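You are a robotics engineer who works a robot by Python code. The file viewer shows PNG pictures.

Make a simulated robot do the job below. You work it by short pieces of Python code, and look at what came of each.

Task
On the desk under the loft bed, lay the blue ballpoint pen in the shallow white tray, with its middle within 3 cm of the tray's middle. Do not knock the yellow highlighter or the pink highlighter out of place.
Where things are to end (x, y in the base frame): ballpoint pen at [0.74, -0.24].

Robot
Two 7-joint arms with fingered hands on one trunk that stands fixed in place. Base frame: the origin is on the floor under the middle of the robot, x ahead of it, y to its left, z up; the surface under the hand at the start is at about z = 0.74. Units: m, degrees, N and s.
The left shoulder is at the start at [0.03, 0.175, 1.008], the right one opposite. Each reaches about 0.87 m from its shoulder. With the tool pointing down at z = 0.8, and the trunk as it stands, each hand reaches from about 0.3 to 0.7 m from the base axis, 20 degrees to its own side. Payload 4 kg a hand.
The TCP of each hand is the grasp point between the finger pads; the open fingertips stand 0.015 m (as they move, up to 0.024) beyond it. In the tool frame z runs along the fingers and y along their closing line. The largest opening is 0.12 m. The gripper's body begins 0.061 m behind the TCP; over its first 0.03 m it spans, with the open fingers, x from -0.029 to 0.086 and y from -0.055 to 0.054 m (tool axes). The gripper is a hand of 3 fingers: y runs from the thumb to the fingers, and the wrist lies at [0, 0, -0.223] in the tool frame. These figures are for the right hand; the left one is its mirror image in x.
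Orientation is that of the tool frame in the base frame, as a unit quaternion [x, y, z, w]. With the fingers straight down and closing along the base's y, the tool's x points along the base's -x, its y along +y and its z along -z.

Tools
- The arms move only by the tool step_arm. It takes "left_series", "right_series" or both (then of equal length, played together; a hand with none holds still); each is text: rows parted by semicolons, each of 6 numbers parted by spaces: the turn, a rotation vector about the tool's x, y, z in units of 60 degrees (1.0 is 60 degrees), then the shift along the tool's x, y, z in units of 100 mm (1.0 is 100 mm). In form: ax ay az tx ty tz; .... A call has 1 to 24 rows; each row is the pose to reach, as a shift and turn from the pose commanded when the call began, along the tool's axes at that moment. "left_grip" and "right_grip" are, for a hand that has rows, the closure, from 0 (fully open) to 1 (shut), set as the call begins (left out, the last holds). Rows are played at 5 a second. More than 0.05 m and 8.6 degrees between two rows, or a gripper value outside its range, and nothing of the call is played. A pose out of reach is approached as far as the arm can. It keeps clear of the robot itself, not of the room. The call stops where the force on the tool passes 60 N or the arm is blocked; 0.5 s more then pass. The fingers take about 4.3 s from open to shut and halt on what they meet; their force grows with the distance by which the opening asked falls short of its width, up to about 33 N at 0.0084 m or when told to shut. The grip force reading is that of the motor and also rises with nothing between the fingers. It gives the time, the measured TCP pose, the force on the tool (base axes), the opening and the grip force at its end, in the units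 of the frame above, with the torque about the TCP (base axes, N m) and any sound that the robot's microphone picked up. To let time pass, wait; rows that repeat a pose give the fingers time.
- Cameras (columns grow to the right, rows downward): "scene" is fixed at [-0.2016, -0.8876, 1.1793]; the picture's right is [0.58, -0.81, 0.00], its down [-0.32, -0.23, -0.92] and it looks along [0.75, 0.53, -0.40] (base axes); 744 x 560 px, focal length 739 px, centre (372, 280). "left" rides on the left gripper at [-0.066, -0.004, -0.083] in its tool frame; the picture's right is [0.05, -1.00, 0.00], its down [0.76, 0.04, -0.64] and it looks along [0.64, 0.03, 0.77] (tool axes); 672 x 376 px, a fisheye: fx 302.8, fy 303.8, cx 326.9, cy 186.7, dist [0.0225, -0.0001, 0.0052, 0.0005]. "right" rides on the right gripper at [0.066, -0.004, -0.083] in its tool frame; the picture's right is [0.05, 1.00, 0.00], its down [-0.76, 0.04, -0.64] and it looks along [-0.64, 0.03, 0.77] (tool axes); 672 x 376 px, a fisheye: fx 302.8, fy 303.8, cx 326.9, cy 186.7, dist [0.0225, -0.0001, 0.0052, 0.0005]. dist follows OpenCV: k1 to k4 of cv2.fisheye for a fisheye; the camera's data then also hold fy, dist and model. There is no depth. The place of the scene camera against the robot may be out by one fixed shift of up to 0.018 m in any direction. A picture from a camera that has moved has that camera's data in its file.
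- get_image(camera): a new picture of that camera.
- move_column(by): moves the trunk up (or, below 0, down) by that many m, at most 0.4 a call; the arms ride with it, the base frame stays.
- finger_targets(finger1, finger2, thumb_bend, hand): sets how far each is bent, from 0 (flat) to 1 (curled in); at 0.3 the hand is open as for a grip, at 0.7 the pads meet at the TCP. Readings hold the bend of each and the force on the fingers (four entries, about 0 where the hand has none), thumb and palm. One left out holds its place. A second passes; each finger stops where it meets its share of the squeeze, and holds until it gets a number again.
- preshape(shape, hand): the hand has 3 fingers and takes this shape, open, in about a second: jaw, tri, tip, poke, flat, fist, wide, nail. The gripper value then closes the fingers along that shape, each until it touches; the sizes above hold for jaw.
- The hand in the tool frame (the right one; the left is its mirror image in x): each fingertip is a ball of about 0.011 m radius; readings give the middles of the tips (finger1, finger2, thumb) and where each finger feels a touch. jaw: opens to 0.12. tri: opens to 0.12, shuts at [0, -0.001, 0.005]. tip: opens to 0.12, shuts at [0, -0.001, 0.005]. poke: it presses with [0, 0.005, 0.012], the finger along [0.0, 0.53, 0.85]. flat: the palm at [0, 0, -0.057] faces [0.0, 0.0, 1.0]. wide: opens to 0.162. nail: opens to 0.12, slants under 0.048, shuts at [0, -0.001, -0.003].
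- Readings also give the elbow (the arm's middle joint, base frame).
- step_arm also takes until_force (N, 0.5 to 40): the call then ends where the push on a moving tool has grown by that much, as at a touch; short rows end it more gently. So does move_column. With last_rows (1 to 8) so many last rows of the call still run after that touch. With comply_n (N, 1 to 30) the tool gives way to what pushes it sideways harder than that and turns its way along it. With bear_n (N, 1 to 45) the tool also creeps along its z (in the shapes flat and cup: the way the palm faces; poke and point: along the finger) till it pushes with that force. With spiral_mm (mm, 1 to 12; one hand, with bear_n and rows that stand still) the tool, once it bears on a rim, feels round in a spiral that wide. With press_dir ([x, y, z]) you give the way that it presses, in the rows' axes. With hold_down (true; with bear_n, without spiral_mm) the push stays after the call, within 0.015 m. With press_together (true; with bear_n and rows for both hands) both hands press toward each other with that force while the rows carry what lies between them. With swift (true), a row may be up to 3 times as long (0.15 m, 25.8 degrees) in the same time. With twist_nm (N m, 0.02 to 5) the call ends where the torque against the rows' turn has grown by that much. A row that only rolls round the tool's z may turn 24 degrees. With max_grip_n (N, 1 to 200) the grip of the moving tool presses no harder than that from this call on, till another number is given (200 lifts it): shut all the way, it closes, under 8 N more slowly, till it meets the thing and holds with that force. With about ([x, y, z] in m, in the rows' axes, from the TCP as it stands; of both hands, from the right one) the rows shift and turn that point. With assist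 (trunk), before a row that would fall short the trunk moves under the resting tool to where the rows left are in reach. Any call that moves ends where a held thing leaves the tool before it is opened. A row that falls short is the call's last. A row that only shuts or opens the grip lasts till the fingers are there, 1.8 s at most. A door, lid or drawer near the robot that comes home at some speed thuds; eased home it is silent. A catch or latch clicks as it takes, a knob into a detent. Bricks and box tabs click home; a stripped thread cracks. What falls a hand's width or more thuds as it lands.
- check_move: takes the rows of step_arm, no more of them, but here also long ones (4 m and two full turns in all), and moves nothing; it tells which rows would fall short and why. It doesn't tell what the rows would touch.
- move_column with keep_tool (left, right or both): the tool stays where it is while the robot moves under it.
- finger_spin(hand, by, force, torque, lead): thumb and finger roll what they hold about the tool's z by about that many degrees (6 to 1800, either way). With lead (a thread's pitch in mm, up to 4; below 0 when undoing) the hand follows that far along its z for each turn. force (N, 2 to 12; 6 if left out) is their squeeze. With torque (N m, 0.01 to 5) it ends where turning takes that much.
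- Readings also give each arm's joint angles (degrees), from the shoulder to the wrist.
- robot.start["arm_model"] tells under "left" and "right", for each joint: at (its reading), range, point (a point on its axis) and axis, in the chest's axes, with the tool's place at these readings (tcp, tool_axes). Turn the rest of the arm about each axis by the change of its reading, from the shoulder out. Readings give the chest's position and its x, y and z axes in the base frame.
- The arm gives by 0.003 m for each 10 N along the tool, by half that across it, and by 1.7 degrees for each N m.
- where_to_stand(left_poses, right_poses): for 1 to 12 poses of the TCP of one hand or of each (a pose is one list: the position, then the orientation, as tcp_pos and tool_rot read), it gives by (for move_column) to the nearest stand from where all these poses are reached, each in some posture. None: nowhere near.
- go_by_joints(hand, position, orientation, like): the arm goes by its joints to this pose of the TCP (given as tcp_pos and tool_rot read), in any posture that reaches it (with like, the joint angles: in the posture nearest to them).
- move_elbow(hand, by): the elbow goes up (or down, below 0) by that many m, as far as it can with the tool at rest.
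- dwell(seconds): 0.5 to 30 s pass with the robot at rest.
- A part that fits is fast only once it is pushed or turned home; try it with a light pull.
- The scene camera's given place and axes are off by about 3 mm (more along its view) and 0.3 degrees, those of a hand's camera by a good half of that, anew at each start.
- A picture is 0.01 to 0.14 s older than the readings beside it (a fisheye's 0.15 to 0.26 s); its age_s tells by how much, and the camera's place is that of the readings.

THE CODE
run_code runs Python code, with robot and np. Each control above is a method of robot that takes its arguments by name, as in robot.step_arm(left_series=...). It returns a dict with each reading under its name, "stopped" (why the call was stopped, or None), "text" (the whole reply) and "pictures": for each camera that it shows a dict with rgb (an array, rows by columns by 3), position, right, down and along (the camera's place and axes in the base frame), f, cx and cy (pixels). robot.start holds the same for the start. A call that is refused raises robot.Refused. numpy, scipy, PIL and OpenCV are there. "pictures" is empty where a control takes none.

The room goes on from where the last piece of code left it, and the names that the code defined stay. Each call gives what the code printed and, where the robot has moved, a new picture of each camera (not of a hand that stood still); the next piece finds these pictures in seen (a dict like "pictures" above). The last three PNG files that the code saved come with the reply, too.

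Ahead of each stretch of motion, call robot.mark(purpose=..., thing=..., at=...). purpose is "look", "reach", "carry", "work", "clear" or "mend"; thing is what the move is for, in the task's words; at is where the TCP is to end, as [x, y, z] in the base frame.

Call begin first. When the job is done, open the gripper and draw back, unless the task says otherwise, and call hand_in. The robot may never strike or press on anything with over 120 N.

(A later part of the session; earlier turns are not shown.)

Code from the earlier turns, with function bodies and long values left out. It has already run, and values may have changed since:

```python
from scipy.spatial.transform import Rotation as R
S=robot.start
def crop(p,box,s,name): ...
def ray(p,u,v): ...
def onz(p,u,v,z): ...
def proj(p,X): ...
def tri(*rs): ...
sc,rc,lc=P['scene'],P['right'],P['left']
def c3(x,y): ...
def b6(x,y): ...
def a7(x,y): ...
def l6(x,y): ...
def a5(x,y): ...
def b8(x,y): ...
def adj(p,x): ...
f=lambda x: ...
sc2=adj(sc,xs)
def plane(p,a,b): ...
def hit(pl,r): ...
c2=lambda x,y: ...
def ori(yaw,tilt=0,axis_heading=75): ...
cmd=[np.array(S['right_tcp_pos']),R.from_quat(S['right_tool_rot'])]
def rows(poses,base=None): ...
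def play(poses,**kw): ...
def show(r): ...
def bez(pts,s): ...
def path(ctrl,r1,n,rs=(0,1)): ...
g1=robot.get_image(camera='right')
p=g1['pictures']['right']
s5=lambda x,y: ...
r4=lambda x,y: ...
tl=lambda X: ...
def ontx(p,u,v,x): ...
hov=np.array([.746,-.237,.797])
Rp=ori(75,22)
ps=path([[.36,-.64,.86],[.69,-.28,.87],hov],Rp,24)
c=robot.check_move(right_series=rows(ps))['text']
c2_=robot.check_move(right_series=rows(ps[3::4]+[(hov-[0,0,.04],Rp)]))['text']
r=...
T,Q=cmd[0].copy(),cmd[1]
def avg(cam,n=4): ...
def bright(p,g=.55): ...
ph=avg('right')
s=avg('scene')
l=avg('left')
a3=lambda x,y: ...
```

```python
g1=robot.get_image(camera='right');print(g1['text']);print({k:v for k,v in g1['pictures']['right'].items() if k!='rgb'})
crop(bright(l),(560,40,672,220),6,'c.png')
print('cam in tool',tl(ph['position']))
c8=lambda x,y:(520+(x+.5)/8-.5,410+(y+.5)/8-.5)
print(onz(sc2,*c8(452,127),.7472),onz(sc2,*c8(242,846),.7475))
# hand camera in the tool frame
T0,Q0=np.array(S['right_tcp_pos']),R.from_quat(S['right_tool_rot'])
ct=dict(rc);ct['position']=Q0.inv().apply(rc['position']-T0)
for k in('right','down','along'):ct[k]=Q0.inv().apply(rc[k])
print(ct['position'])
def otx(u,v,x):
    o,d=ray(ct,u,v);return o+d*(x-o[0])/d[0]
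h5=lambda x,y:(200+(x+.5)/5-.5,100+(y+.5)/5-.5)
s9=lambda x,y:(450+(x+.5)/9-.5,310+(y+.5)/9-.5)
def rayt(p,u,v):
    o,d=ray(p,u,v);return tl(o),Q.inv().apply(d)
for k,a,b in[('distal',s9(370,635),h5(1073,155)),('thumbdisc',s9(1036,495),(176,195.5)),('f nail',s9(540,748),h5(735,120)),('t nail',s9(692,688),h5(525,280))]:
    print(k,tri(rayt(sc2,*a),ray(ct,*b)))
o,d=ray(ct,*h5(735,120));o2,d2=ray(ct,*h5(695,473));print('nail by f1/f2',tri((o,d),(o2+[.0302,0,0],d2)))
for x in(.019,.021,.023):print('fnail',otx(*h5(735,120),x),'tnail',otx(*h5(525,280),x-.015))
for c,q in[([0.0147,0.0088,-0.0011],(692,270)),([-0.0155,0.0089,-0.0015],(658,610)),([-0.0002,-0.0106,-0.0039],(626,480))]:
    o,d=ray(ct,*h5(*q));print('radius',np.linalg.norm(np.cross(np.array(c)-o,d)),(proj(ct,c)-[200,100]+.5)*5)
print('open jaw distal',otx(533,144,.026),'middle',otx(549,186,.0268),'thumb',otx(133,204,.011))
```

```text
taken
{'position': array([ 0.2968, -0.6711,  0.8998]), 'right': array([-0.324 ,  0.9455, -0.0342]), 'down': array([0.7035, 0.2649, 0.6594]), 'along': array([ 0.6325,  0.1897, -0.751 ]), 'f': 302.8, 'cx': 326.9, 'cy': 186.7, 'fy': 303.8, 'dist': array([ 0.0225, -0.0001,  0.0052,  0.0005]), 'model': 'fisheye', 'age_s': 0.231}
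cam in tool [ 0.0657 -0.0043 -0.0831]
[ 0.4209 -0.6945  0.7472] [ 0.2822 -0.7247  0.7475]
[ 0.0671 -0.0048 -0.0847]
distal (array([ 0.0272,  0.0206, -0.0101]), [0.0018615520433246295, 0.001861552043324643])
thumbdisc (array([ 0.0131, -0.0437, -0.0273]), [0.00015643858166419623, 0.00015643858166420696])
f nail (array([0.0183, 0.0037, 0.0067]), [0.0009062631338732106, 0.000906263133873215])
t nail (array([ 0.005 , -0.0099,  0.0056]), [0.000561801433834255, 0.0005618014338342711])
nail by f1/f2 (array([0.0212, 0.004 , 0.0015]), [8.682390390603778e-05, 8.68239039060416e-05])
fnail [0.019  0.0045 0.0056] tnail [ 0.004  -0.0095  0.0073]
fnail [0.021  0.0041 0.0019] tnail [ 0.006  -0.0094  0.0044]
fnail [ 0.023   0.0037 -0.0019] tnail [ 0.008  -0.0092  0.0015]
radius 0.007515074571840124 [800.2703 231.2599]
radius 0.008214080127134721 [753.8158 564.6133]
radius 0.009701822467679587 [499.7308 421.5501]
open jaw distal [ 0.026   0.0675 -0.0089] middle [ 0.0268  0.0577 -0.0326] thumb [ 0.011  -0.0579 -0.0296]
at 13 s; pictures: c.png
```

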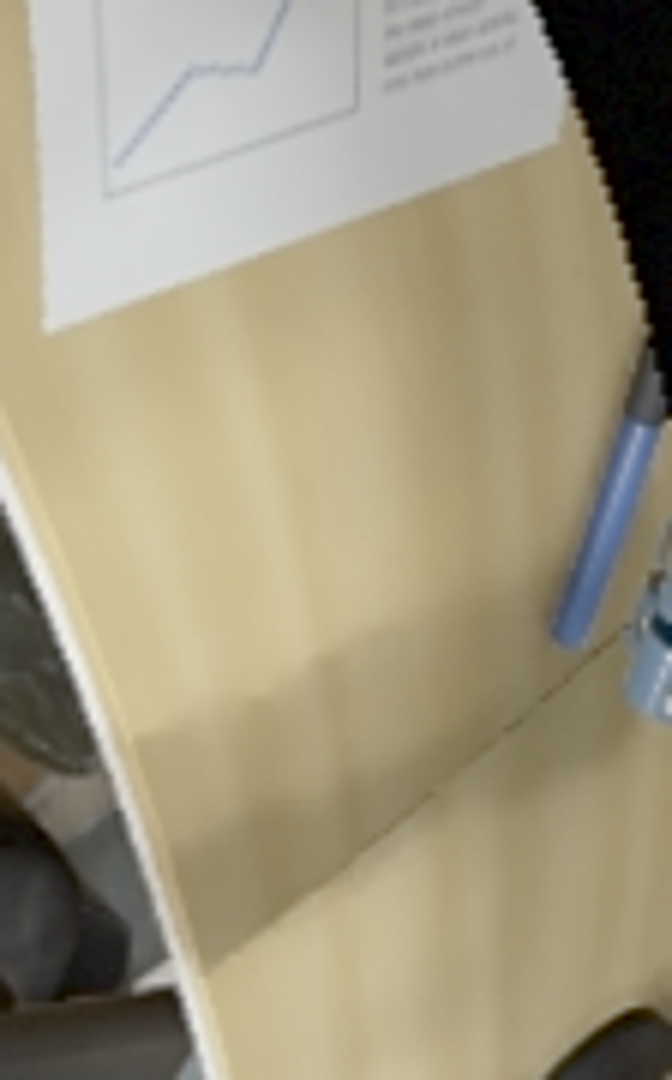

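```python
robot.mark(purpose='mend',thing='blue ballpoint pen',at=[.349,-.704,.752])
r=robot.finger_targets(thumb_bend=.52,hand='right');show(r)
ph=avg('right');s=avg('scene')
crop(bright(ph),(100,0,560,270),3,'a.png')
crop(bright(s),(450,310,600,410),9,'b.png')
```

```text
stopped: None
time_s: 14.2
right_tcp_pos: [0.3612, -0.6513, 0.8181]
right_tool_rot: [-0.137, 0.99, -0.015, 0.013]
right_wrist_force: [0.9, -0.2, -0.1]
right_mean force: [0.01, -0.11, 0.22]
right_wrist_torque: [0.03, 0.04, 0.0]
right_gripper_width: 0.019
right_finger_force: 0.0
right_shape: fingers
right_bend: [0.79, 0.79, 0.62]
right_finger forces: [0.0, 0.1, 0.1, 0.0, 0.1, 0.1]
right_fingertips: [[0.0147, 0.0073, -0.001], [-0.0148, 0.0083, -0.0018], [0.0005, -0.0217, 0.0013]]
right_joint angles: [39.1, 40.0, -25.0, 67.3, 6.6, 56.3, -164.9]
right_elbow: [0.2061, -0.4066, 1.173]
trunk travel left (down, up): [-0.069, 0.471]
chest position: [0.0009, 0.0002, 1.0066]
chest axes: [[1.0, 0.0, -0.0004], [0.0, 1.0, 0.0001], [0.0004, -0.0001, 1.0]]
at 14 s; pictures: scene, right, a.png, b.png
```

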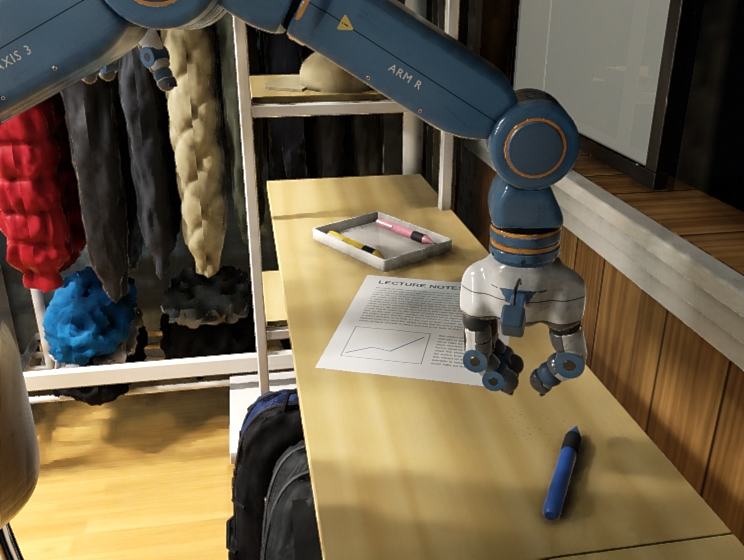

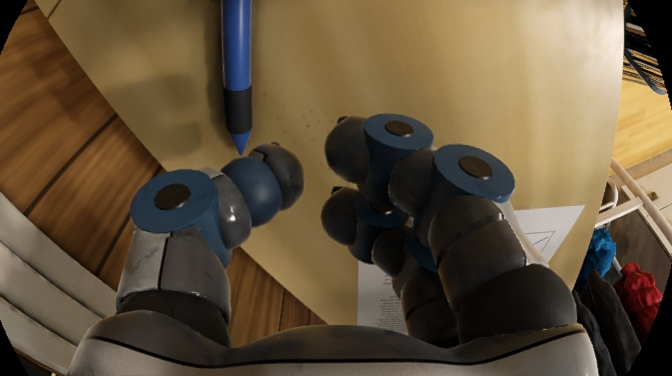

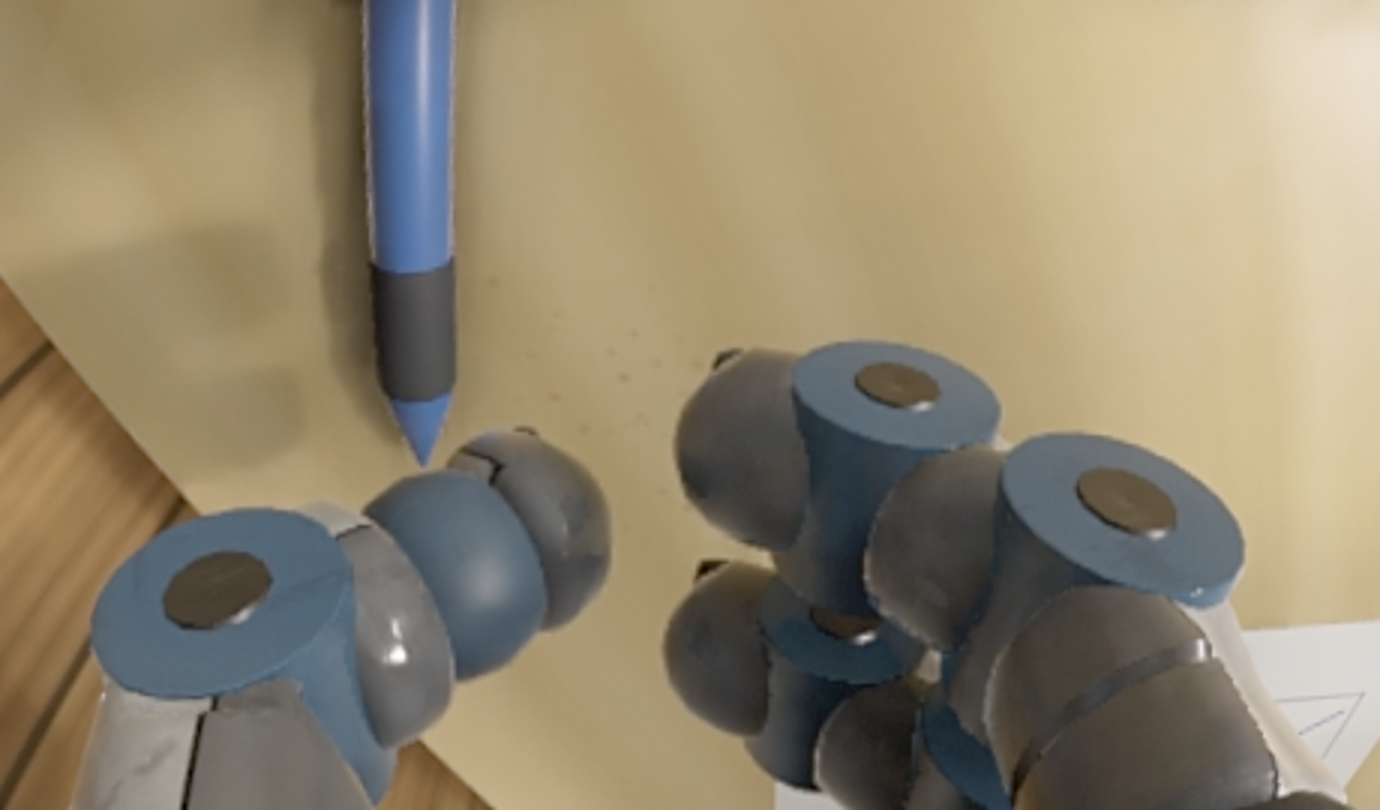

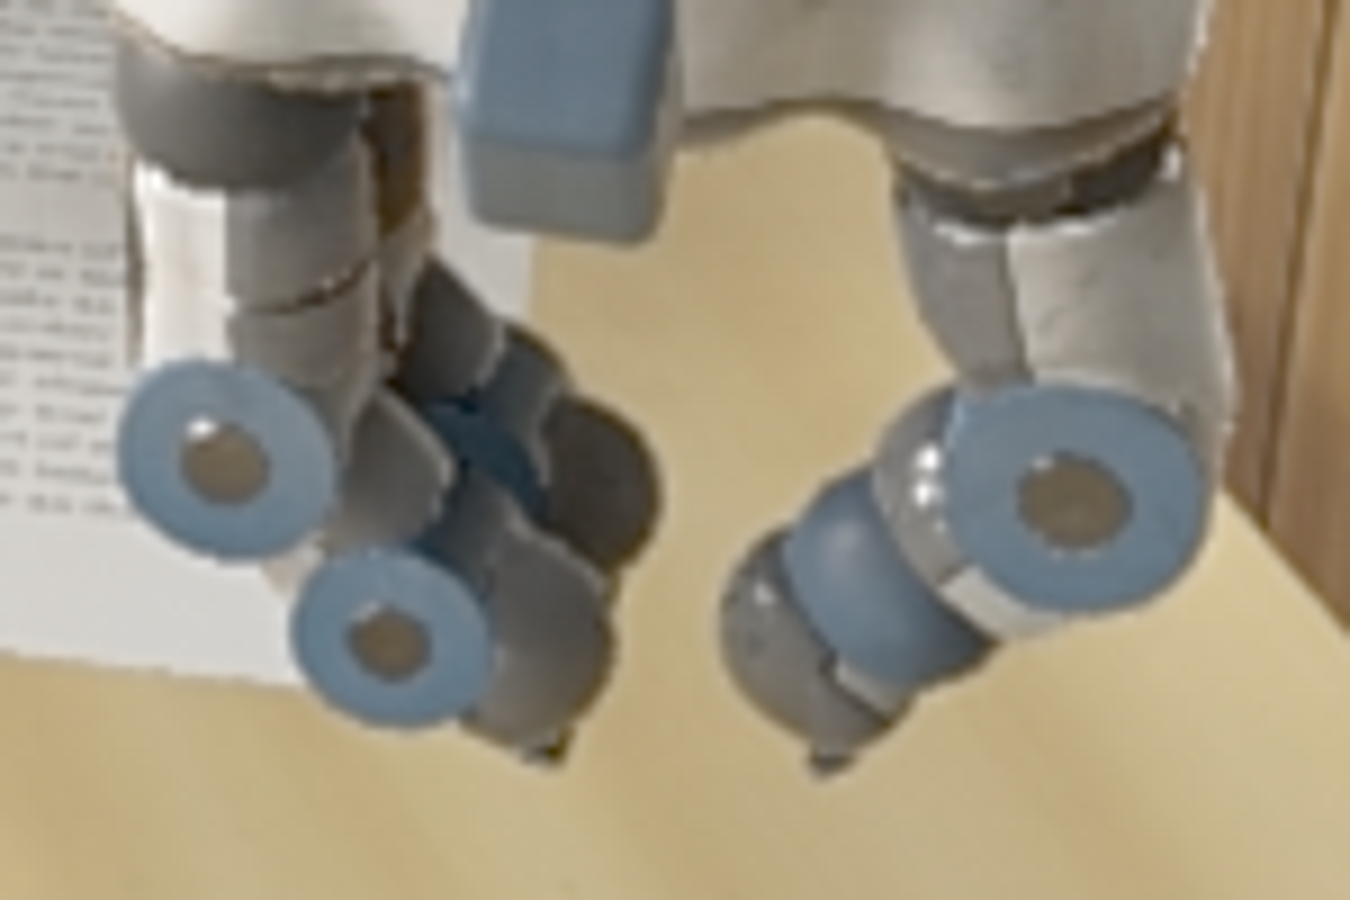

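```python
c=robot.check_move(right_series='0 0 0 0 0 0');print(c['text']);print([k for k in c])
ph=avg('right');s=avg('scene')
crop(bright(ph),(200,100,470,270),5,'a.png')
crop(bright(s),(450,310,600,410),9,'b.png')
import re,ast
def tips():
    t=robot.check_move(right_series='0 0 0 0 0 0')['text']
    return np.array(ast.literal_eval(t.split('(base frame): ')[1].split('\n')[0]))
print([tl(x) for x in tips()])
im=ph['rgb']
for v in (5,30,60,80):
    row=im[v,200:280]; m=np.where(row[:,2]>row[:,0]+5)[0]+200
    a,b=m.min()-.5,m.max()+.5
    print(v,a,b,onz(ph,(a+b)/2,v,.7475),np.linalg.norm(onz(ph,a,v,.7475)-onz(ph,b,v,.7475)))
print(onz(ph,241,155.5,.7475))
```

```text
every row is in reach
right fingertips at the last pose, as now bent (base frame): [[0.345, -0.648, 0.819], [0.374, -0.64, 0.82], [0.368, -0.674, 0.818]]
['stopped', 'text', 'every row is in reach', 'right fingertips at the last pose, as now bent (base frame)', 'pictures']
[array([ 0.0148,  0.0076, -0.0016]), array([-0.0153,  0.0074, -0.0019]), array([-0.0003, -0.0237,  0.0008])]
5 222.5 250.5 [ 0.3291 -0.7121  0.7475] 0.01449163195673392
30 222.5 250.5 [ 0.3419 -0.7093  0.7475] 0.01495911606146448
60 223.5 249.5 [ 0.358  -0.7059  0.7475] 0.014525031805043222
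80 224.5 249.5 [ 0.3693 -0.7035  0.7475] 0.014439803874792542
[ 0.4194 -0.6925  0.7475]
at 14 s; pictures: scene, a.png, b.png
```

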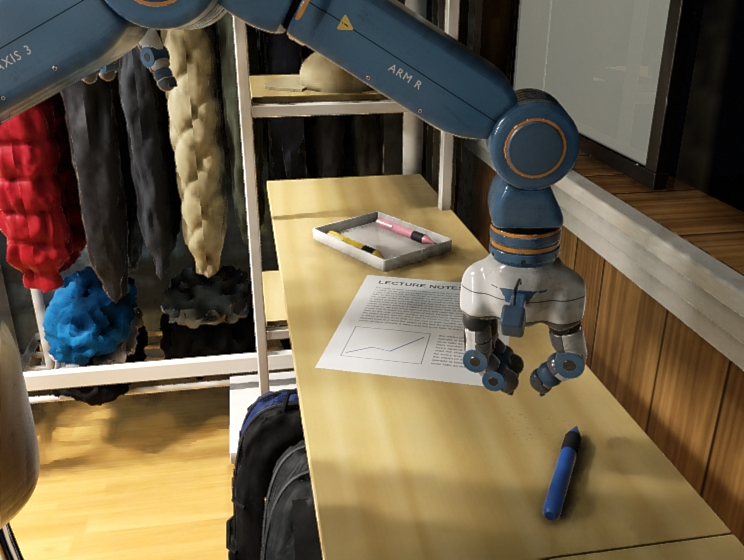

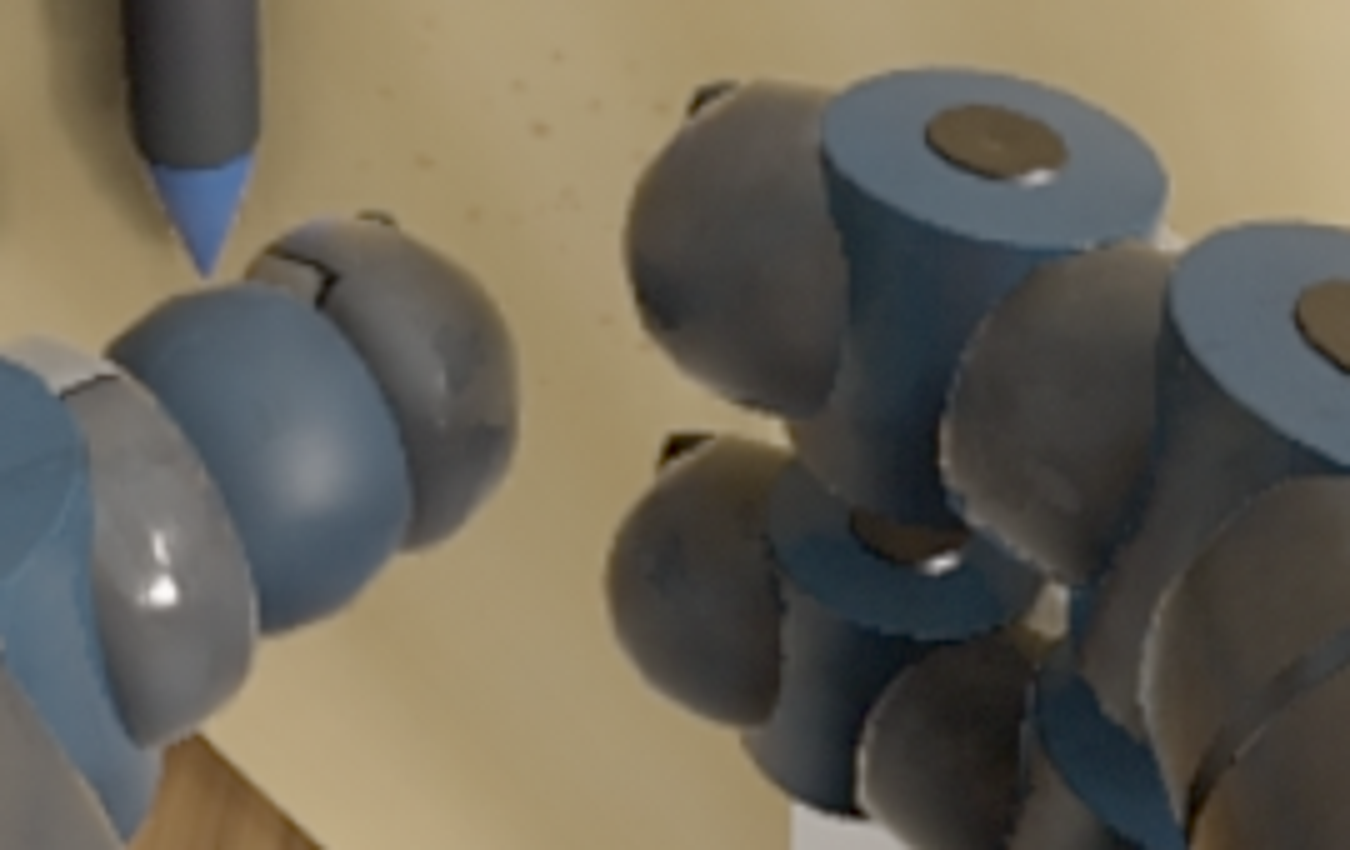

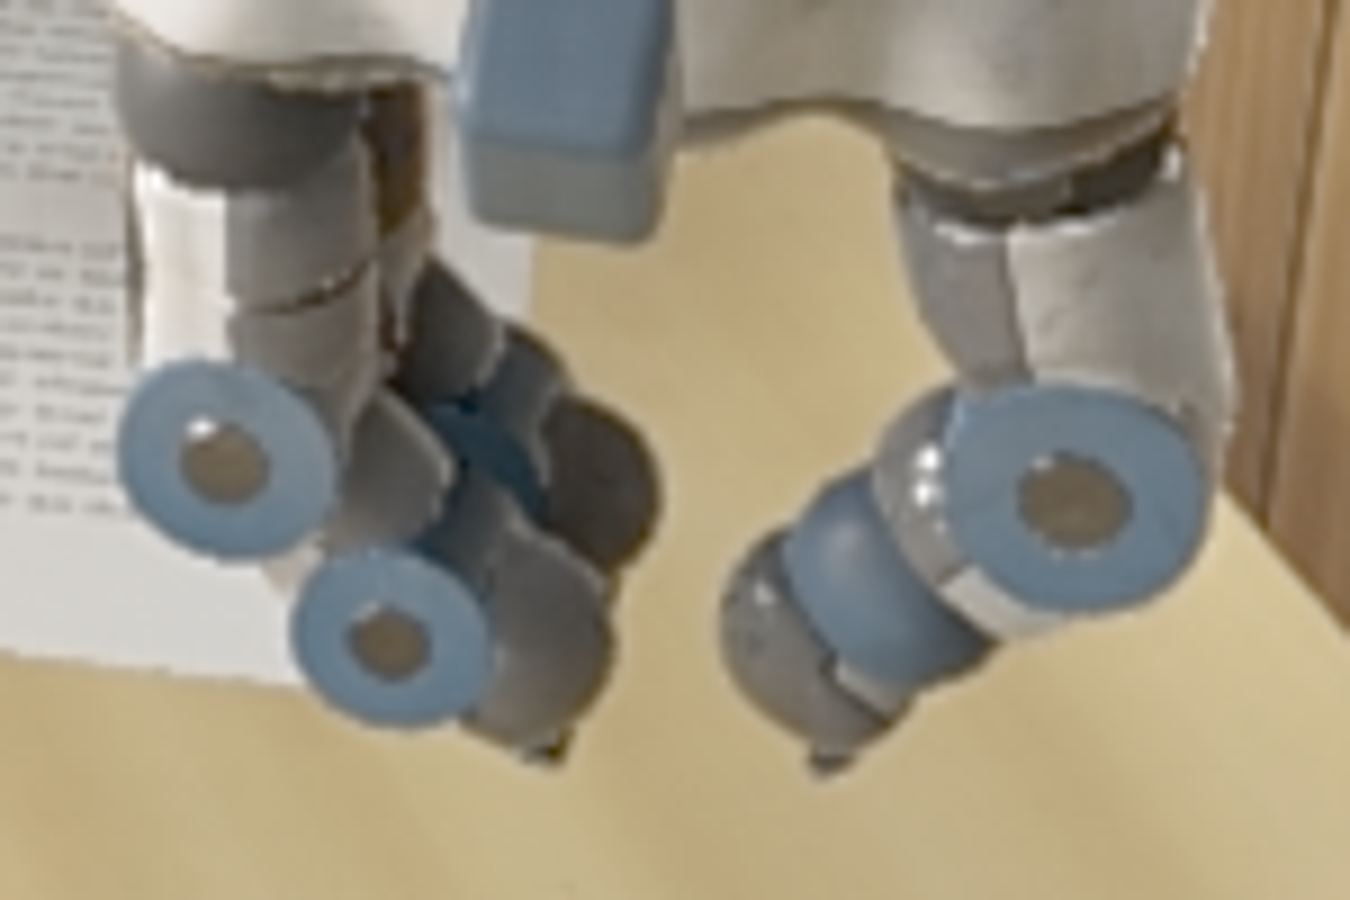

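```python
Rg=ori(12.2,12,12.2); g=np.array([.3463,-.6953,.772])
ps=path([[.347,-.695,.815],g],Rg,10)
c=robot.check_move(right_series=rows(ps+[(g-[0,0,.022],Rg)]))['text'];print(c)
if c.startswith('every'):
    robot.mark(purpose='mend',thing='blue ballpoint pen',at=[.346,-.695,.751])
    r=play(ps)
    ph=avg('right');s=avg('scene')
    crop(bright(ph),(100,0,560,270),3,'a.png')
    crop(bright(s),(470,390,630,530),8,'b.png')
```

```text
every row is in reach
right fingertips at the last pose, as now bent (base frame): [[0.331, -0.691, 0.75], [0.36, -0.684, 0.75], [0.352, -0.718, 0.754]]
stopped: None
time_s: 16.6
right_tcp_pos: [0.3465, -0.6949, 0.7732]
right_tool_rot: [-0.105, 0.989, -0.105, 0.011]
right_wrist_force: [0.0, -0.1, -0.5]
right_wrist_torque: [0.03, 0.01, 0.01]
right_gripper_width: 0.0344
right_finger_force: 0.1
right_shape: fingers
right_bend: [0.79, 0.79, 0.52]
right_finger forces: [0.0, 0.1, 0.1, 0.0, 0.0, 0.0]
right_fingertips: [[0.0147, 0.0073, -0.001], [-0.0148, 0.0083, -0.0018], [0.0006, -0.0384, 0.0042]]
right_joint angles: [42.0, 43.4, -24.6, 70.2, 2.6, 40.4, -160.2]
right_elbow: [0.2076, -0.419, 1.151]
right joints allow a turn about the tool's z of: [360.0, -40.0]
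trunk travel left (down, up): [-0.069, 0.471]
chest position: [0.0009, 0.0003, 1.0067]
chest axes: [[1.0, 0.0, -0.0004], [0.0, 1.0, 0.0], [0.0004, 0.0, 1.0]]
at 17 s; pictures: scene, right, a.png, b.png
```

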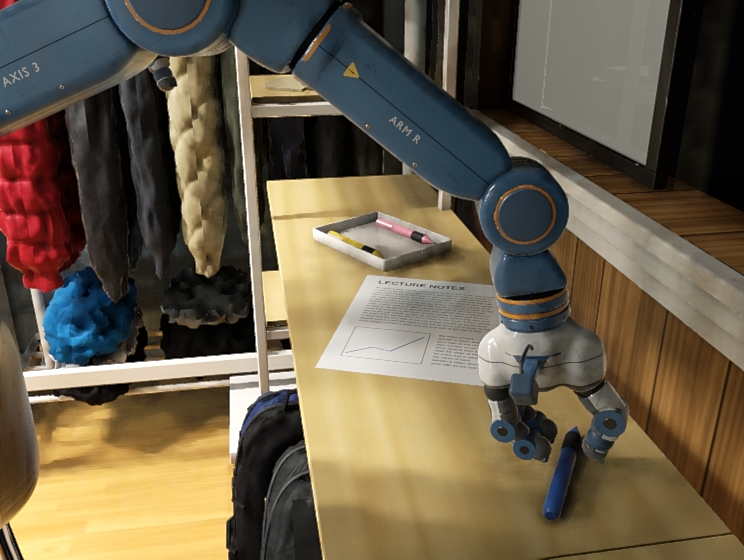

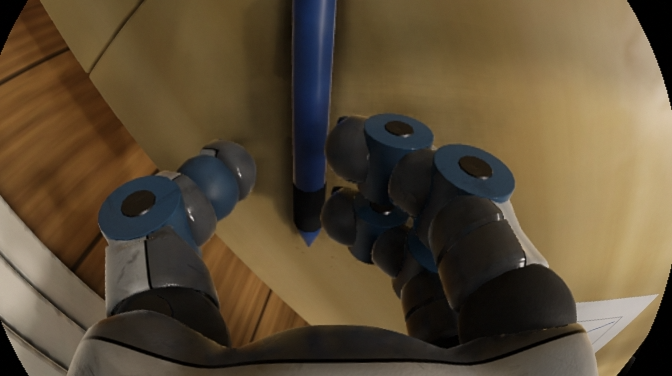

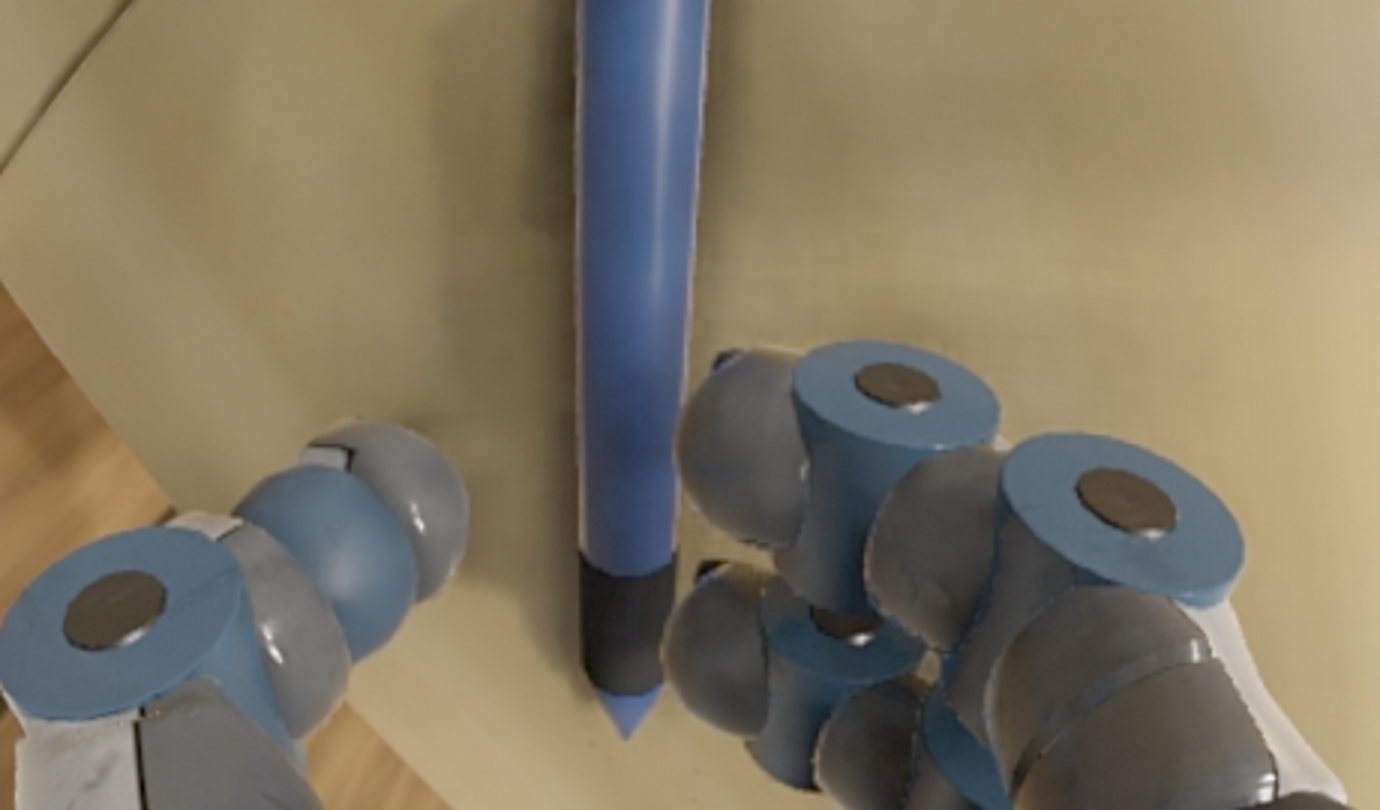

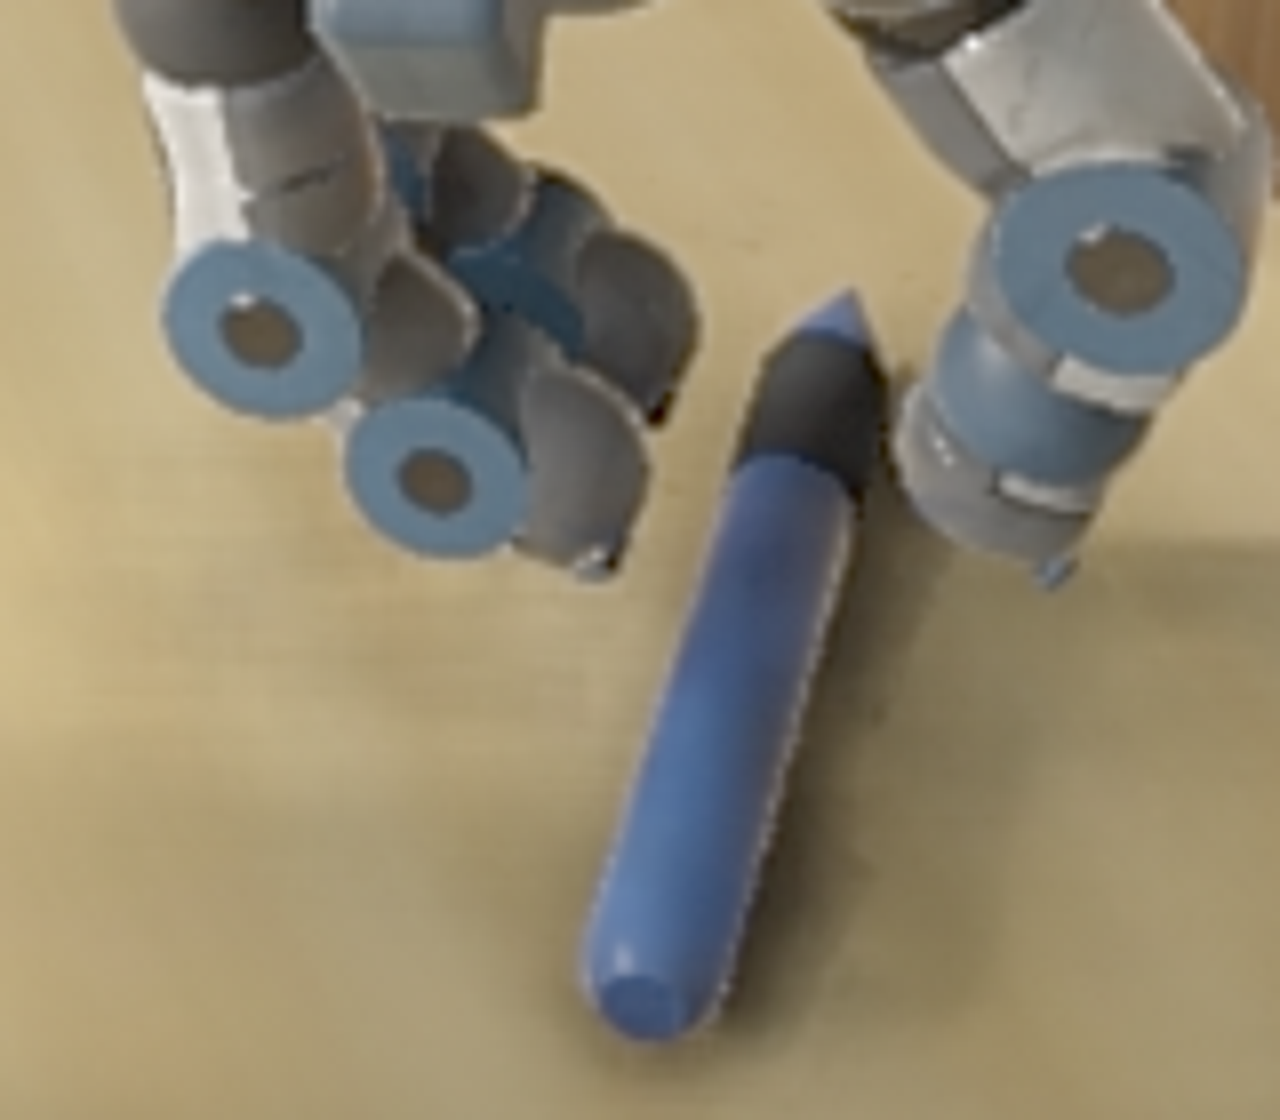

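```python
Rg=ori(12.2,10,12.2); g=np.array([.3465,-.6958,.753])
r=play(path([g],Rg,5),max_grip_n=3)
r=robot.step_arm(right_series='0 0 0 0 0 0;0 0 0 0 0 0',bear_n=3);show(r)
ph=avg('right');s=avg('scene')
crop(bright(ph),(100,0,560,320),3,'a.png')
crop(bright(s),(470,390,630,530),8,'b.png')
```

```text
stopped: None
time_s: 18.1
right_tcp_pos: [0.3482, -0.6958, 0.7537]
right_tool_rot: [-0.105, 0.991, -0.086, 0.01]
right_wrist_force: [-0.4, 0.4, -0.1]
right_wrist_torque: [-0.01, 0.01, -0.01]
right_gripper_width: 0.0344
right_finger_force: 0.2
right_shape: fingers
right_bend: [0.79, 0.79, 0.52]
right_finger forces: [0.0, 0.0, 0.0, 0.0, 0.0, 0.0]
right_fingertips: [[0.0147, 0.0073, -0.001], [-0.0148, 0.0083, -0.0018], [0.0006, -0.0384, 0.0042]]
right_joint angles: [44.2, 46.5, -23.0, 66.5, 3.5, 42.7, -161.0]
right_elbow: [0.2122, -0.4279, 1.1313]
right joints allow a turn about the tool's z of: [360.0, -40.0]
trunk travel left (down, up): [-0.069, 0.471]
chest position: [0.0008, 0.0002, 1.0067]
chest axes: [[1.0, 0.0, -0.0003], [0.0, 1.0, 0.0], [0.0003, 0.0, 1.0]]
stopped: None
time_s: 18.9
right_tcp_pos: [0.3476, -0.6968, 0.7518]
right_tool_rot: [-0.105, 0.991, -0.086, 0.01]
right_wrist_force: [-0.3, -0.5, 0.2]
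right_mean force: [0.11, -0.47, 0.07]
right_wrist_torque: [-0.02, -0.01, 0.04]
right_gripper_width: 0.0344
right_finger_force: 0.1
right_shape: fingers
right_bend: [0.79, 0.79, 0.52]
right_finger forces: [0.0, 0.0, 0.0, 0.0, 0.0, 0.1]
right_fingertips: [[0.0147, 0.0073, -0.001], [-0.0148, 0.0083, -0.0018], [0.0006, -0.0384, 0.0042]]
right_joint angles: [44.4, 46.7, -22.9, 66.4, 3.5, 42.6, -161.1]
right_elbow: [0.2112, -0.4274, 1.1292]
right joints allow a turn about the tool's z of: [360.0, -40.0]
trunk travel left (down, up): [-0.069, 0.471]
chest position: [0.0009, 0.0003, 1.0067]
chest axes: [[1.0, 0.0, -0.0004], [0.0, 1.0, 0.0], [0.0004, 0.0, 1.0]]
at 19 s; pictures: scene, right, a.png, b.png
```

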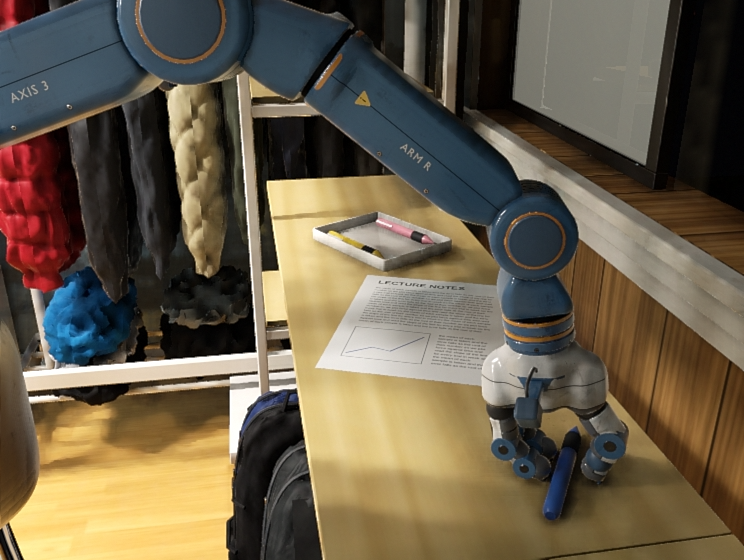

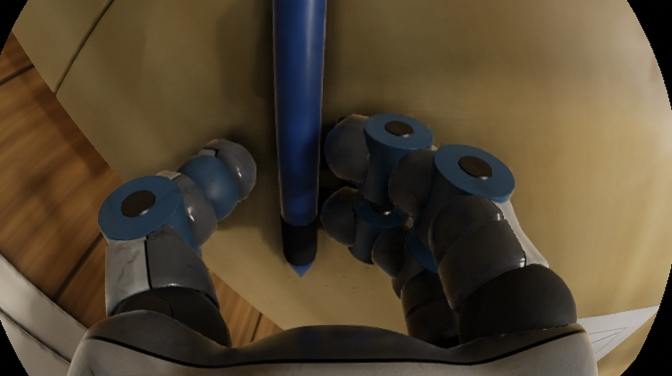

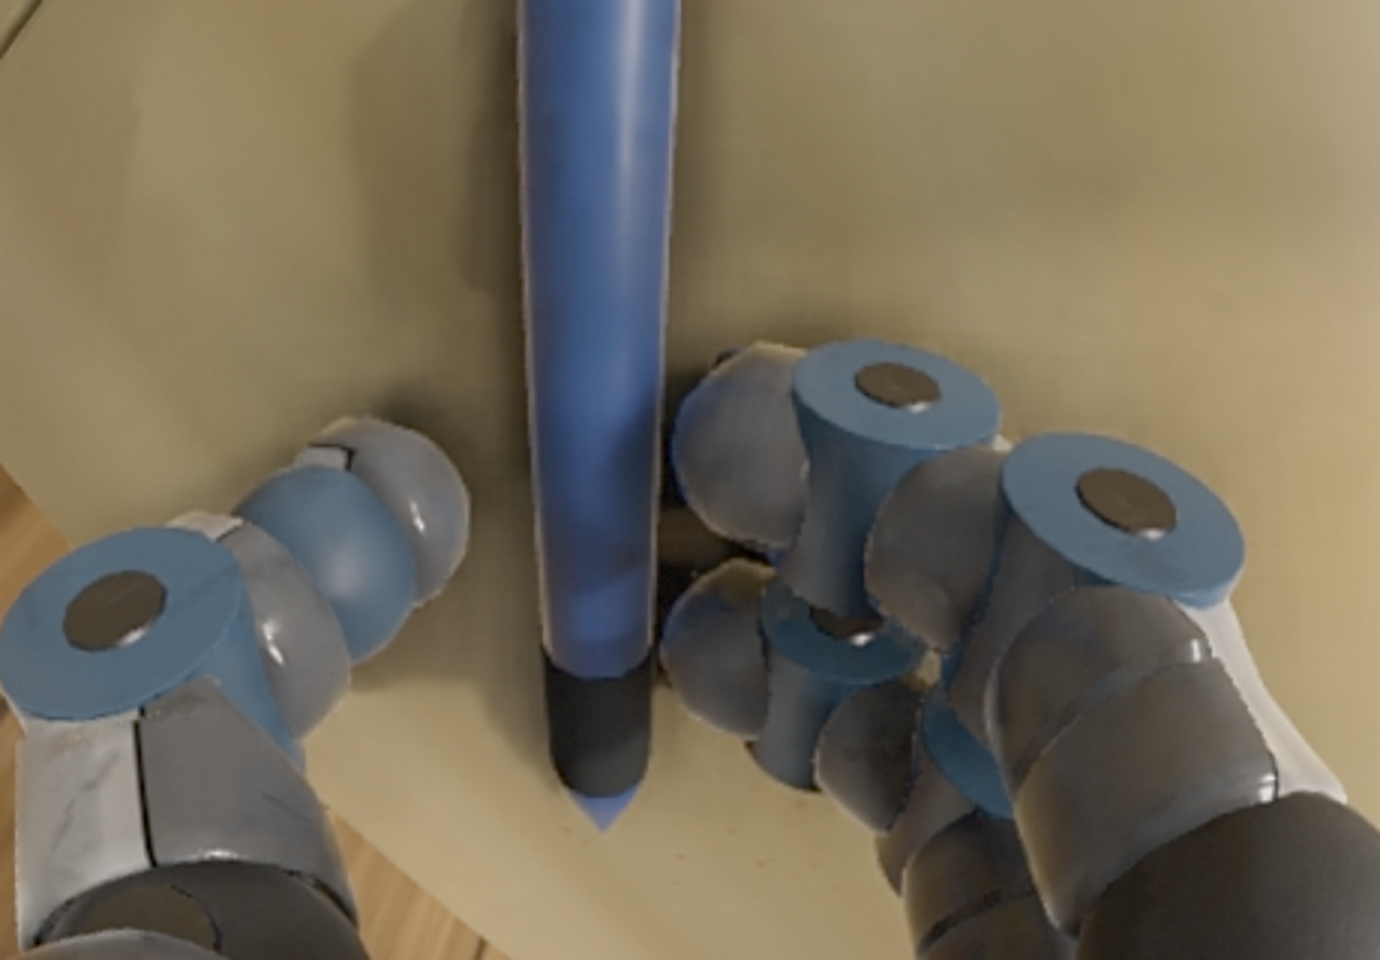

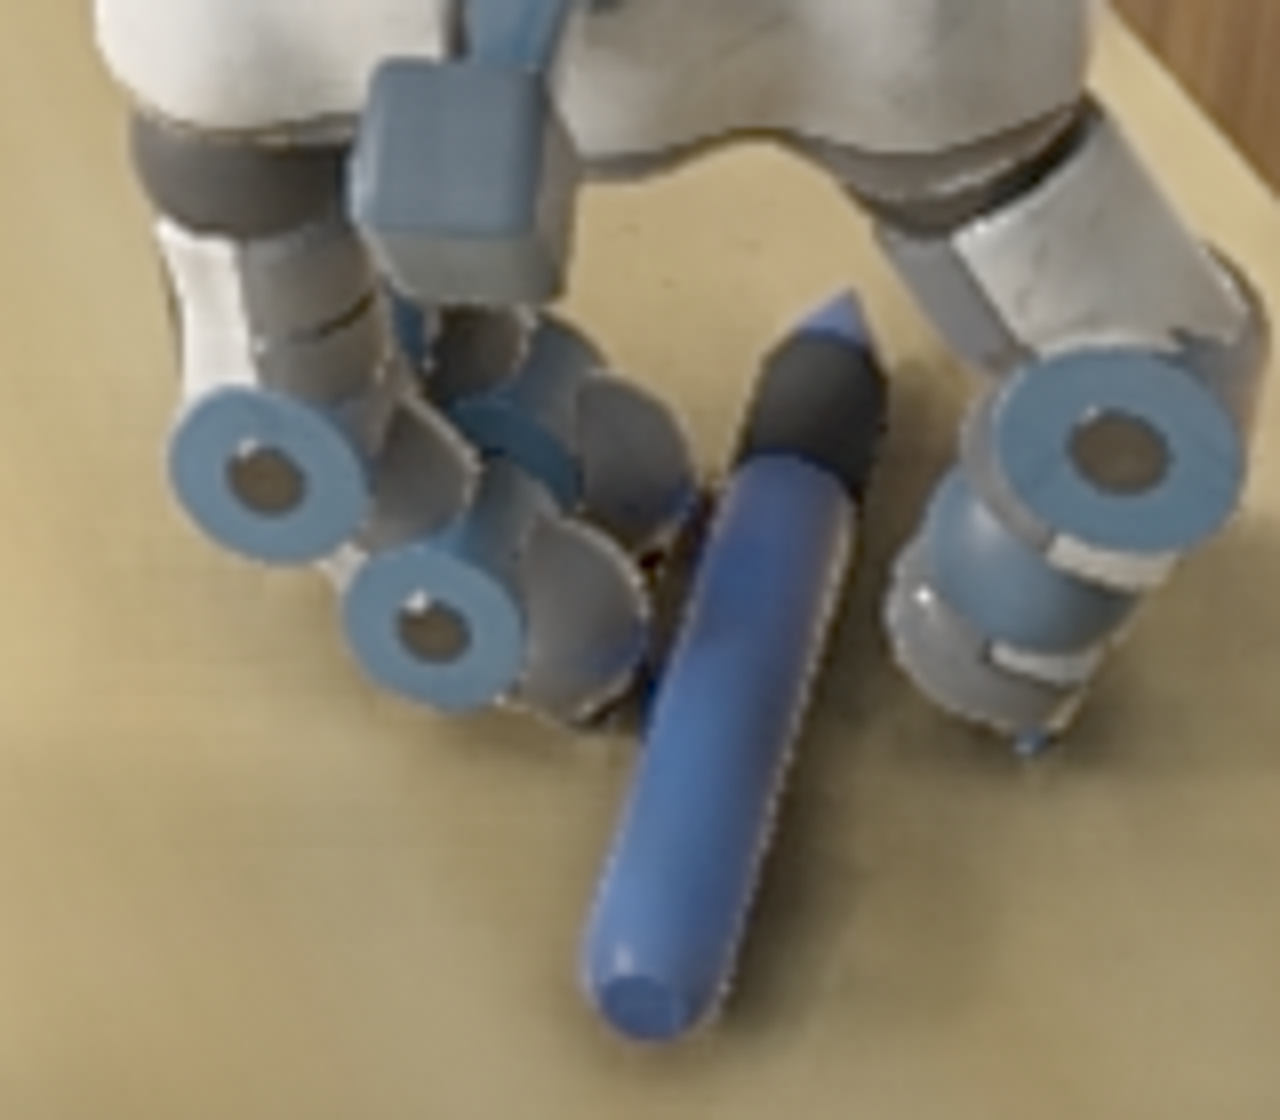

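```python
r=robot.step_arm(right_series=';'.join(['0 0 0 0 0 0']*4),bear_n=4);show(r)
ph0=avg('right');s=avg('scene')
crop(bright(s),(470,390,630,530),8,'b.png')
```

```text
stopped: None
time_s: 19.9
right_tcp_pos: [0.3476, -0.6972, 0.7495]
right_tool_rot: [-0.105, 0.991, -0.086, 0.01]
right_wrist_force: [1.0, 1.0, 3.8]
right_mean force: [-0.31, 1.17, 2.32]
right_wrist_torque: [-0.01, 0.0, -0.01]
right_gripper_width: 0.0339
right_finger_force: 2.0
right_shape: fingers
right_bend: [0.79, 0.79, 0.52]
right_finger forces: [1.7, 2.0, 0.0, 0.1, 0.5, 0.0]
right_fingertips: [[0.0154, 0.0062, -0.0008], [-0.0147, 0.0066, -0.0013], [0.0006, -0.0384, 0.0042]]
right_touch: [[0.0148, 0.0088, 0.0081], [-0.0153, 0.0096, 0.0081], [0.001, -0.0423, 0.0183]]
right_joint angles: [44.6, 47.0, -22.7, 66.2, 3.6, 42.5, -161.1]
right_elbow: [0.2116, -0.4296, 1.1319]
right joints allow a turn about the tool's z of: [360.0, -40.0]
trunk travel left (down, up): [-0.069, 0.471]
chest position: [0.0007, 0.0006, 1.0068]
chest axes: [[1.0, 0.0, -0.0002], [0.0, 1.0, -0.0004], [0.0002, 0.0004, 1.0]]
at 20 s; pictures: scene, b.png
```

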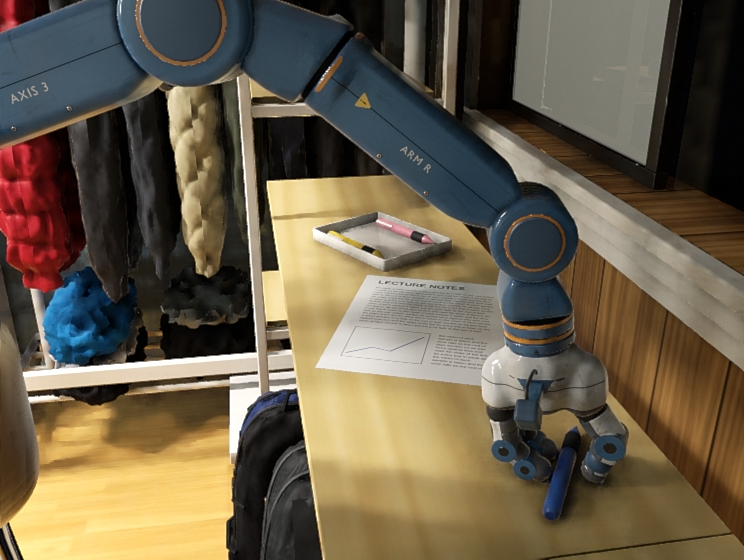

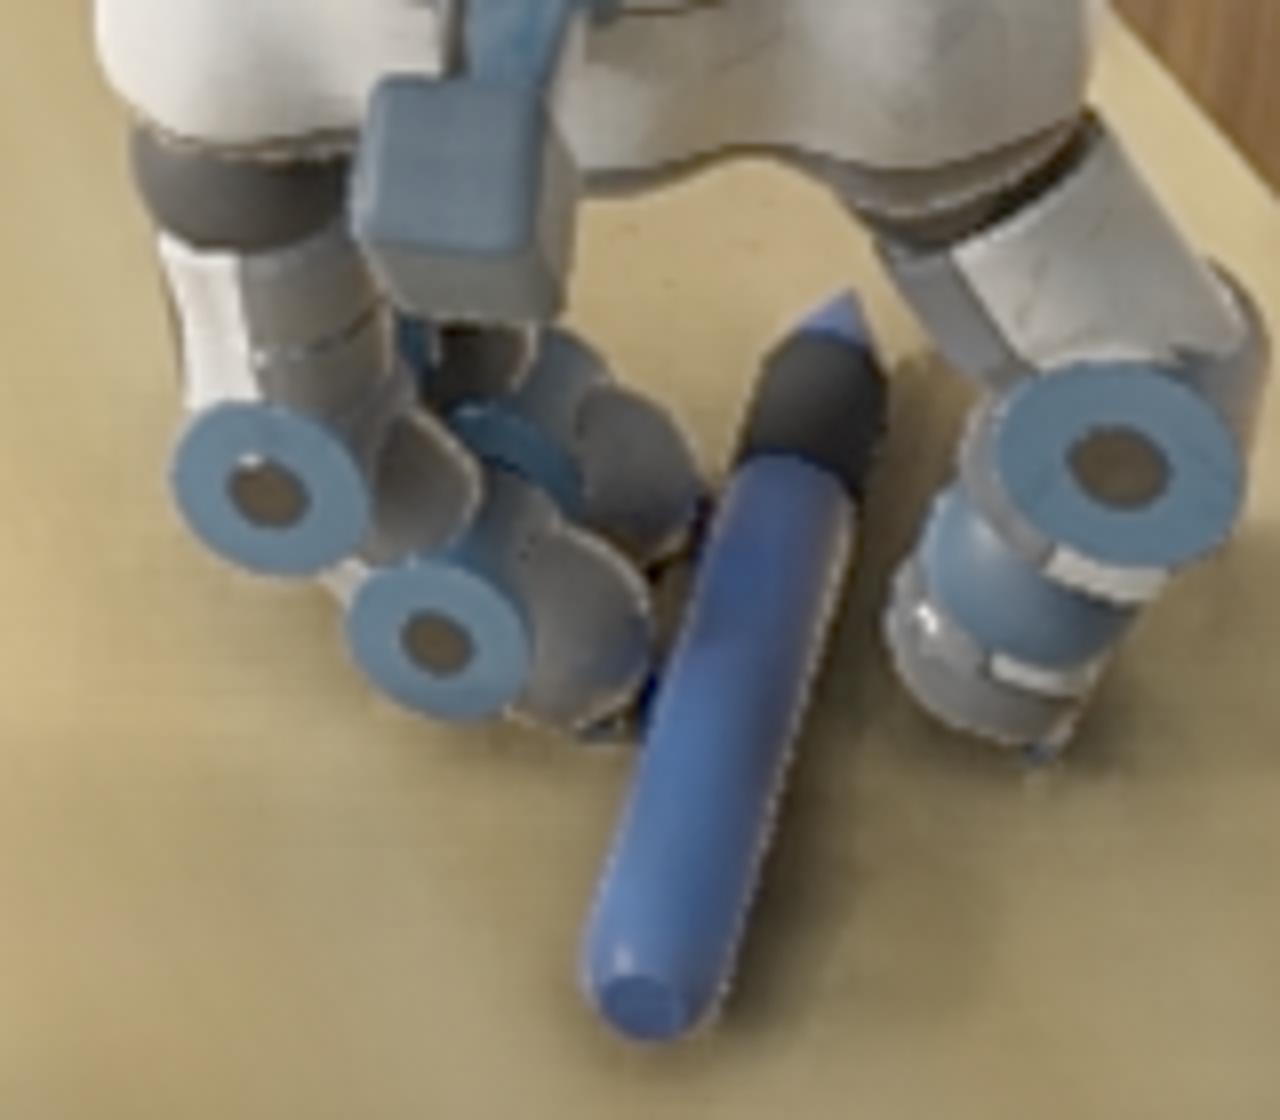

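```python
r=robot.step_arm(right_series='0.025 0 0 0 0 0;0.05 0 0 0 0 0',about=[0,.009,.008]);show(r)
r=robot.finger_targets(thumb_bend=.75,hand='right');show(r)
s=avg('scene')
crop(bright(s),(470,390,630,530),8,'b.png')
```

```text
stopped: None
time_s: 20.6
right_tcp_pos: [0.3476, -0.6973, 0.7499]
right_tool_rot: [-0.103, 0.988, -0.111, 0.016]
right_wrist_force: [-0.1, 0.8, 2.2]
right_wrist_torque: [-0.04, 0.05, -0.03]
right_gripper_width: 0.0339
right_finger_force: 1.4
right_shape: fingers
right_bend: [0.79, 0.79, 0.52]
right_finger forces: [1.7, 0.5, 0.1, 0.0, 0.1, 0.0]
right_fingertips: [[0.0151, 0.0066, -0.0015], [-0.0147, 0.0066, -0.0013], [0.0006, -0.0384, 0.0042]]
right_touch: [[0.0151, 0.0211, 0.0063], [-0.015, 0.0212, 0.0066], -]
right_joint angles: [43.2, 45.5, -23.6, 70.3, 2.8, 37.2, -160.2]
right_elbow: [0.2089, -0.424, 1.1417]
right joints allow a turn about the tool's z of: [360.0, -40.0]
trunk travel left (down, up): [-0.069, 0.471]
chest position: [0.0007, 0.0006, 1.0067]
chest axes: [[1.0, 0.0, -0.0002], [0.0, 1.0, -0.0004], [0.0002, 0.0004, 1.0]]
stopped: None
time_s: 21.5
right_tcp_pos: [0.3476, -0.6974, 0.7499]
right_tool_rot: [-0.103, 0.988, -0.111, 0.014]
right_wrist_force: [0.8, 0.8, 3.4]
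right_mean force: [-0.22, 1.11, 3.23]
right_wrist_torque: [0.06, 0.05, 0.01]
right_gripper_width: 0.032
right_finger_force: 1.2
right_shape: fingers
right_bend: [0.79, 0.79, 0.54]
right_finger forces: [2.2, 1.0, 0.0, 0.0, 0.0, 0.1]
right_fingertips: [[0.0151, 0.0066, -0.0015], [-0.0147, 0.0066, -0.0013], [0.0003, -0.0368, 0.0041]]
right_touch: [[0.0157, 0.021, 0.006], [-0.0154, 0.0213, 0.0059], -]
right_joint angles: [43.2, 45.5, -23.7, 70.3, 2.8, 37.3, -160.1]
right_elbow: [0.2089, -0.424, 1.1417]
trunk travel left (down, up): [-0.069, 0.471]
chest position: [0.0007, 0.0005, 1.0067]
chest axes: [[1.0, 0.0, -0.0002], [0.0, 1.0, -0.0003], [0.0002, 0.0003, 1.0]]
at 22 s; pictures: scene, b.png
```

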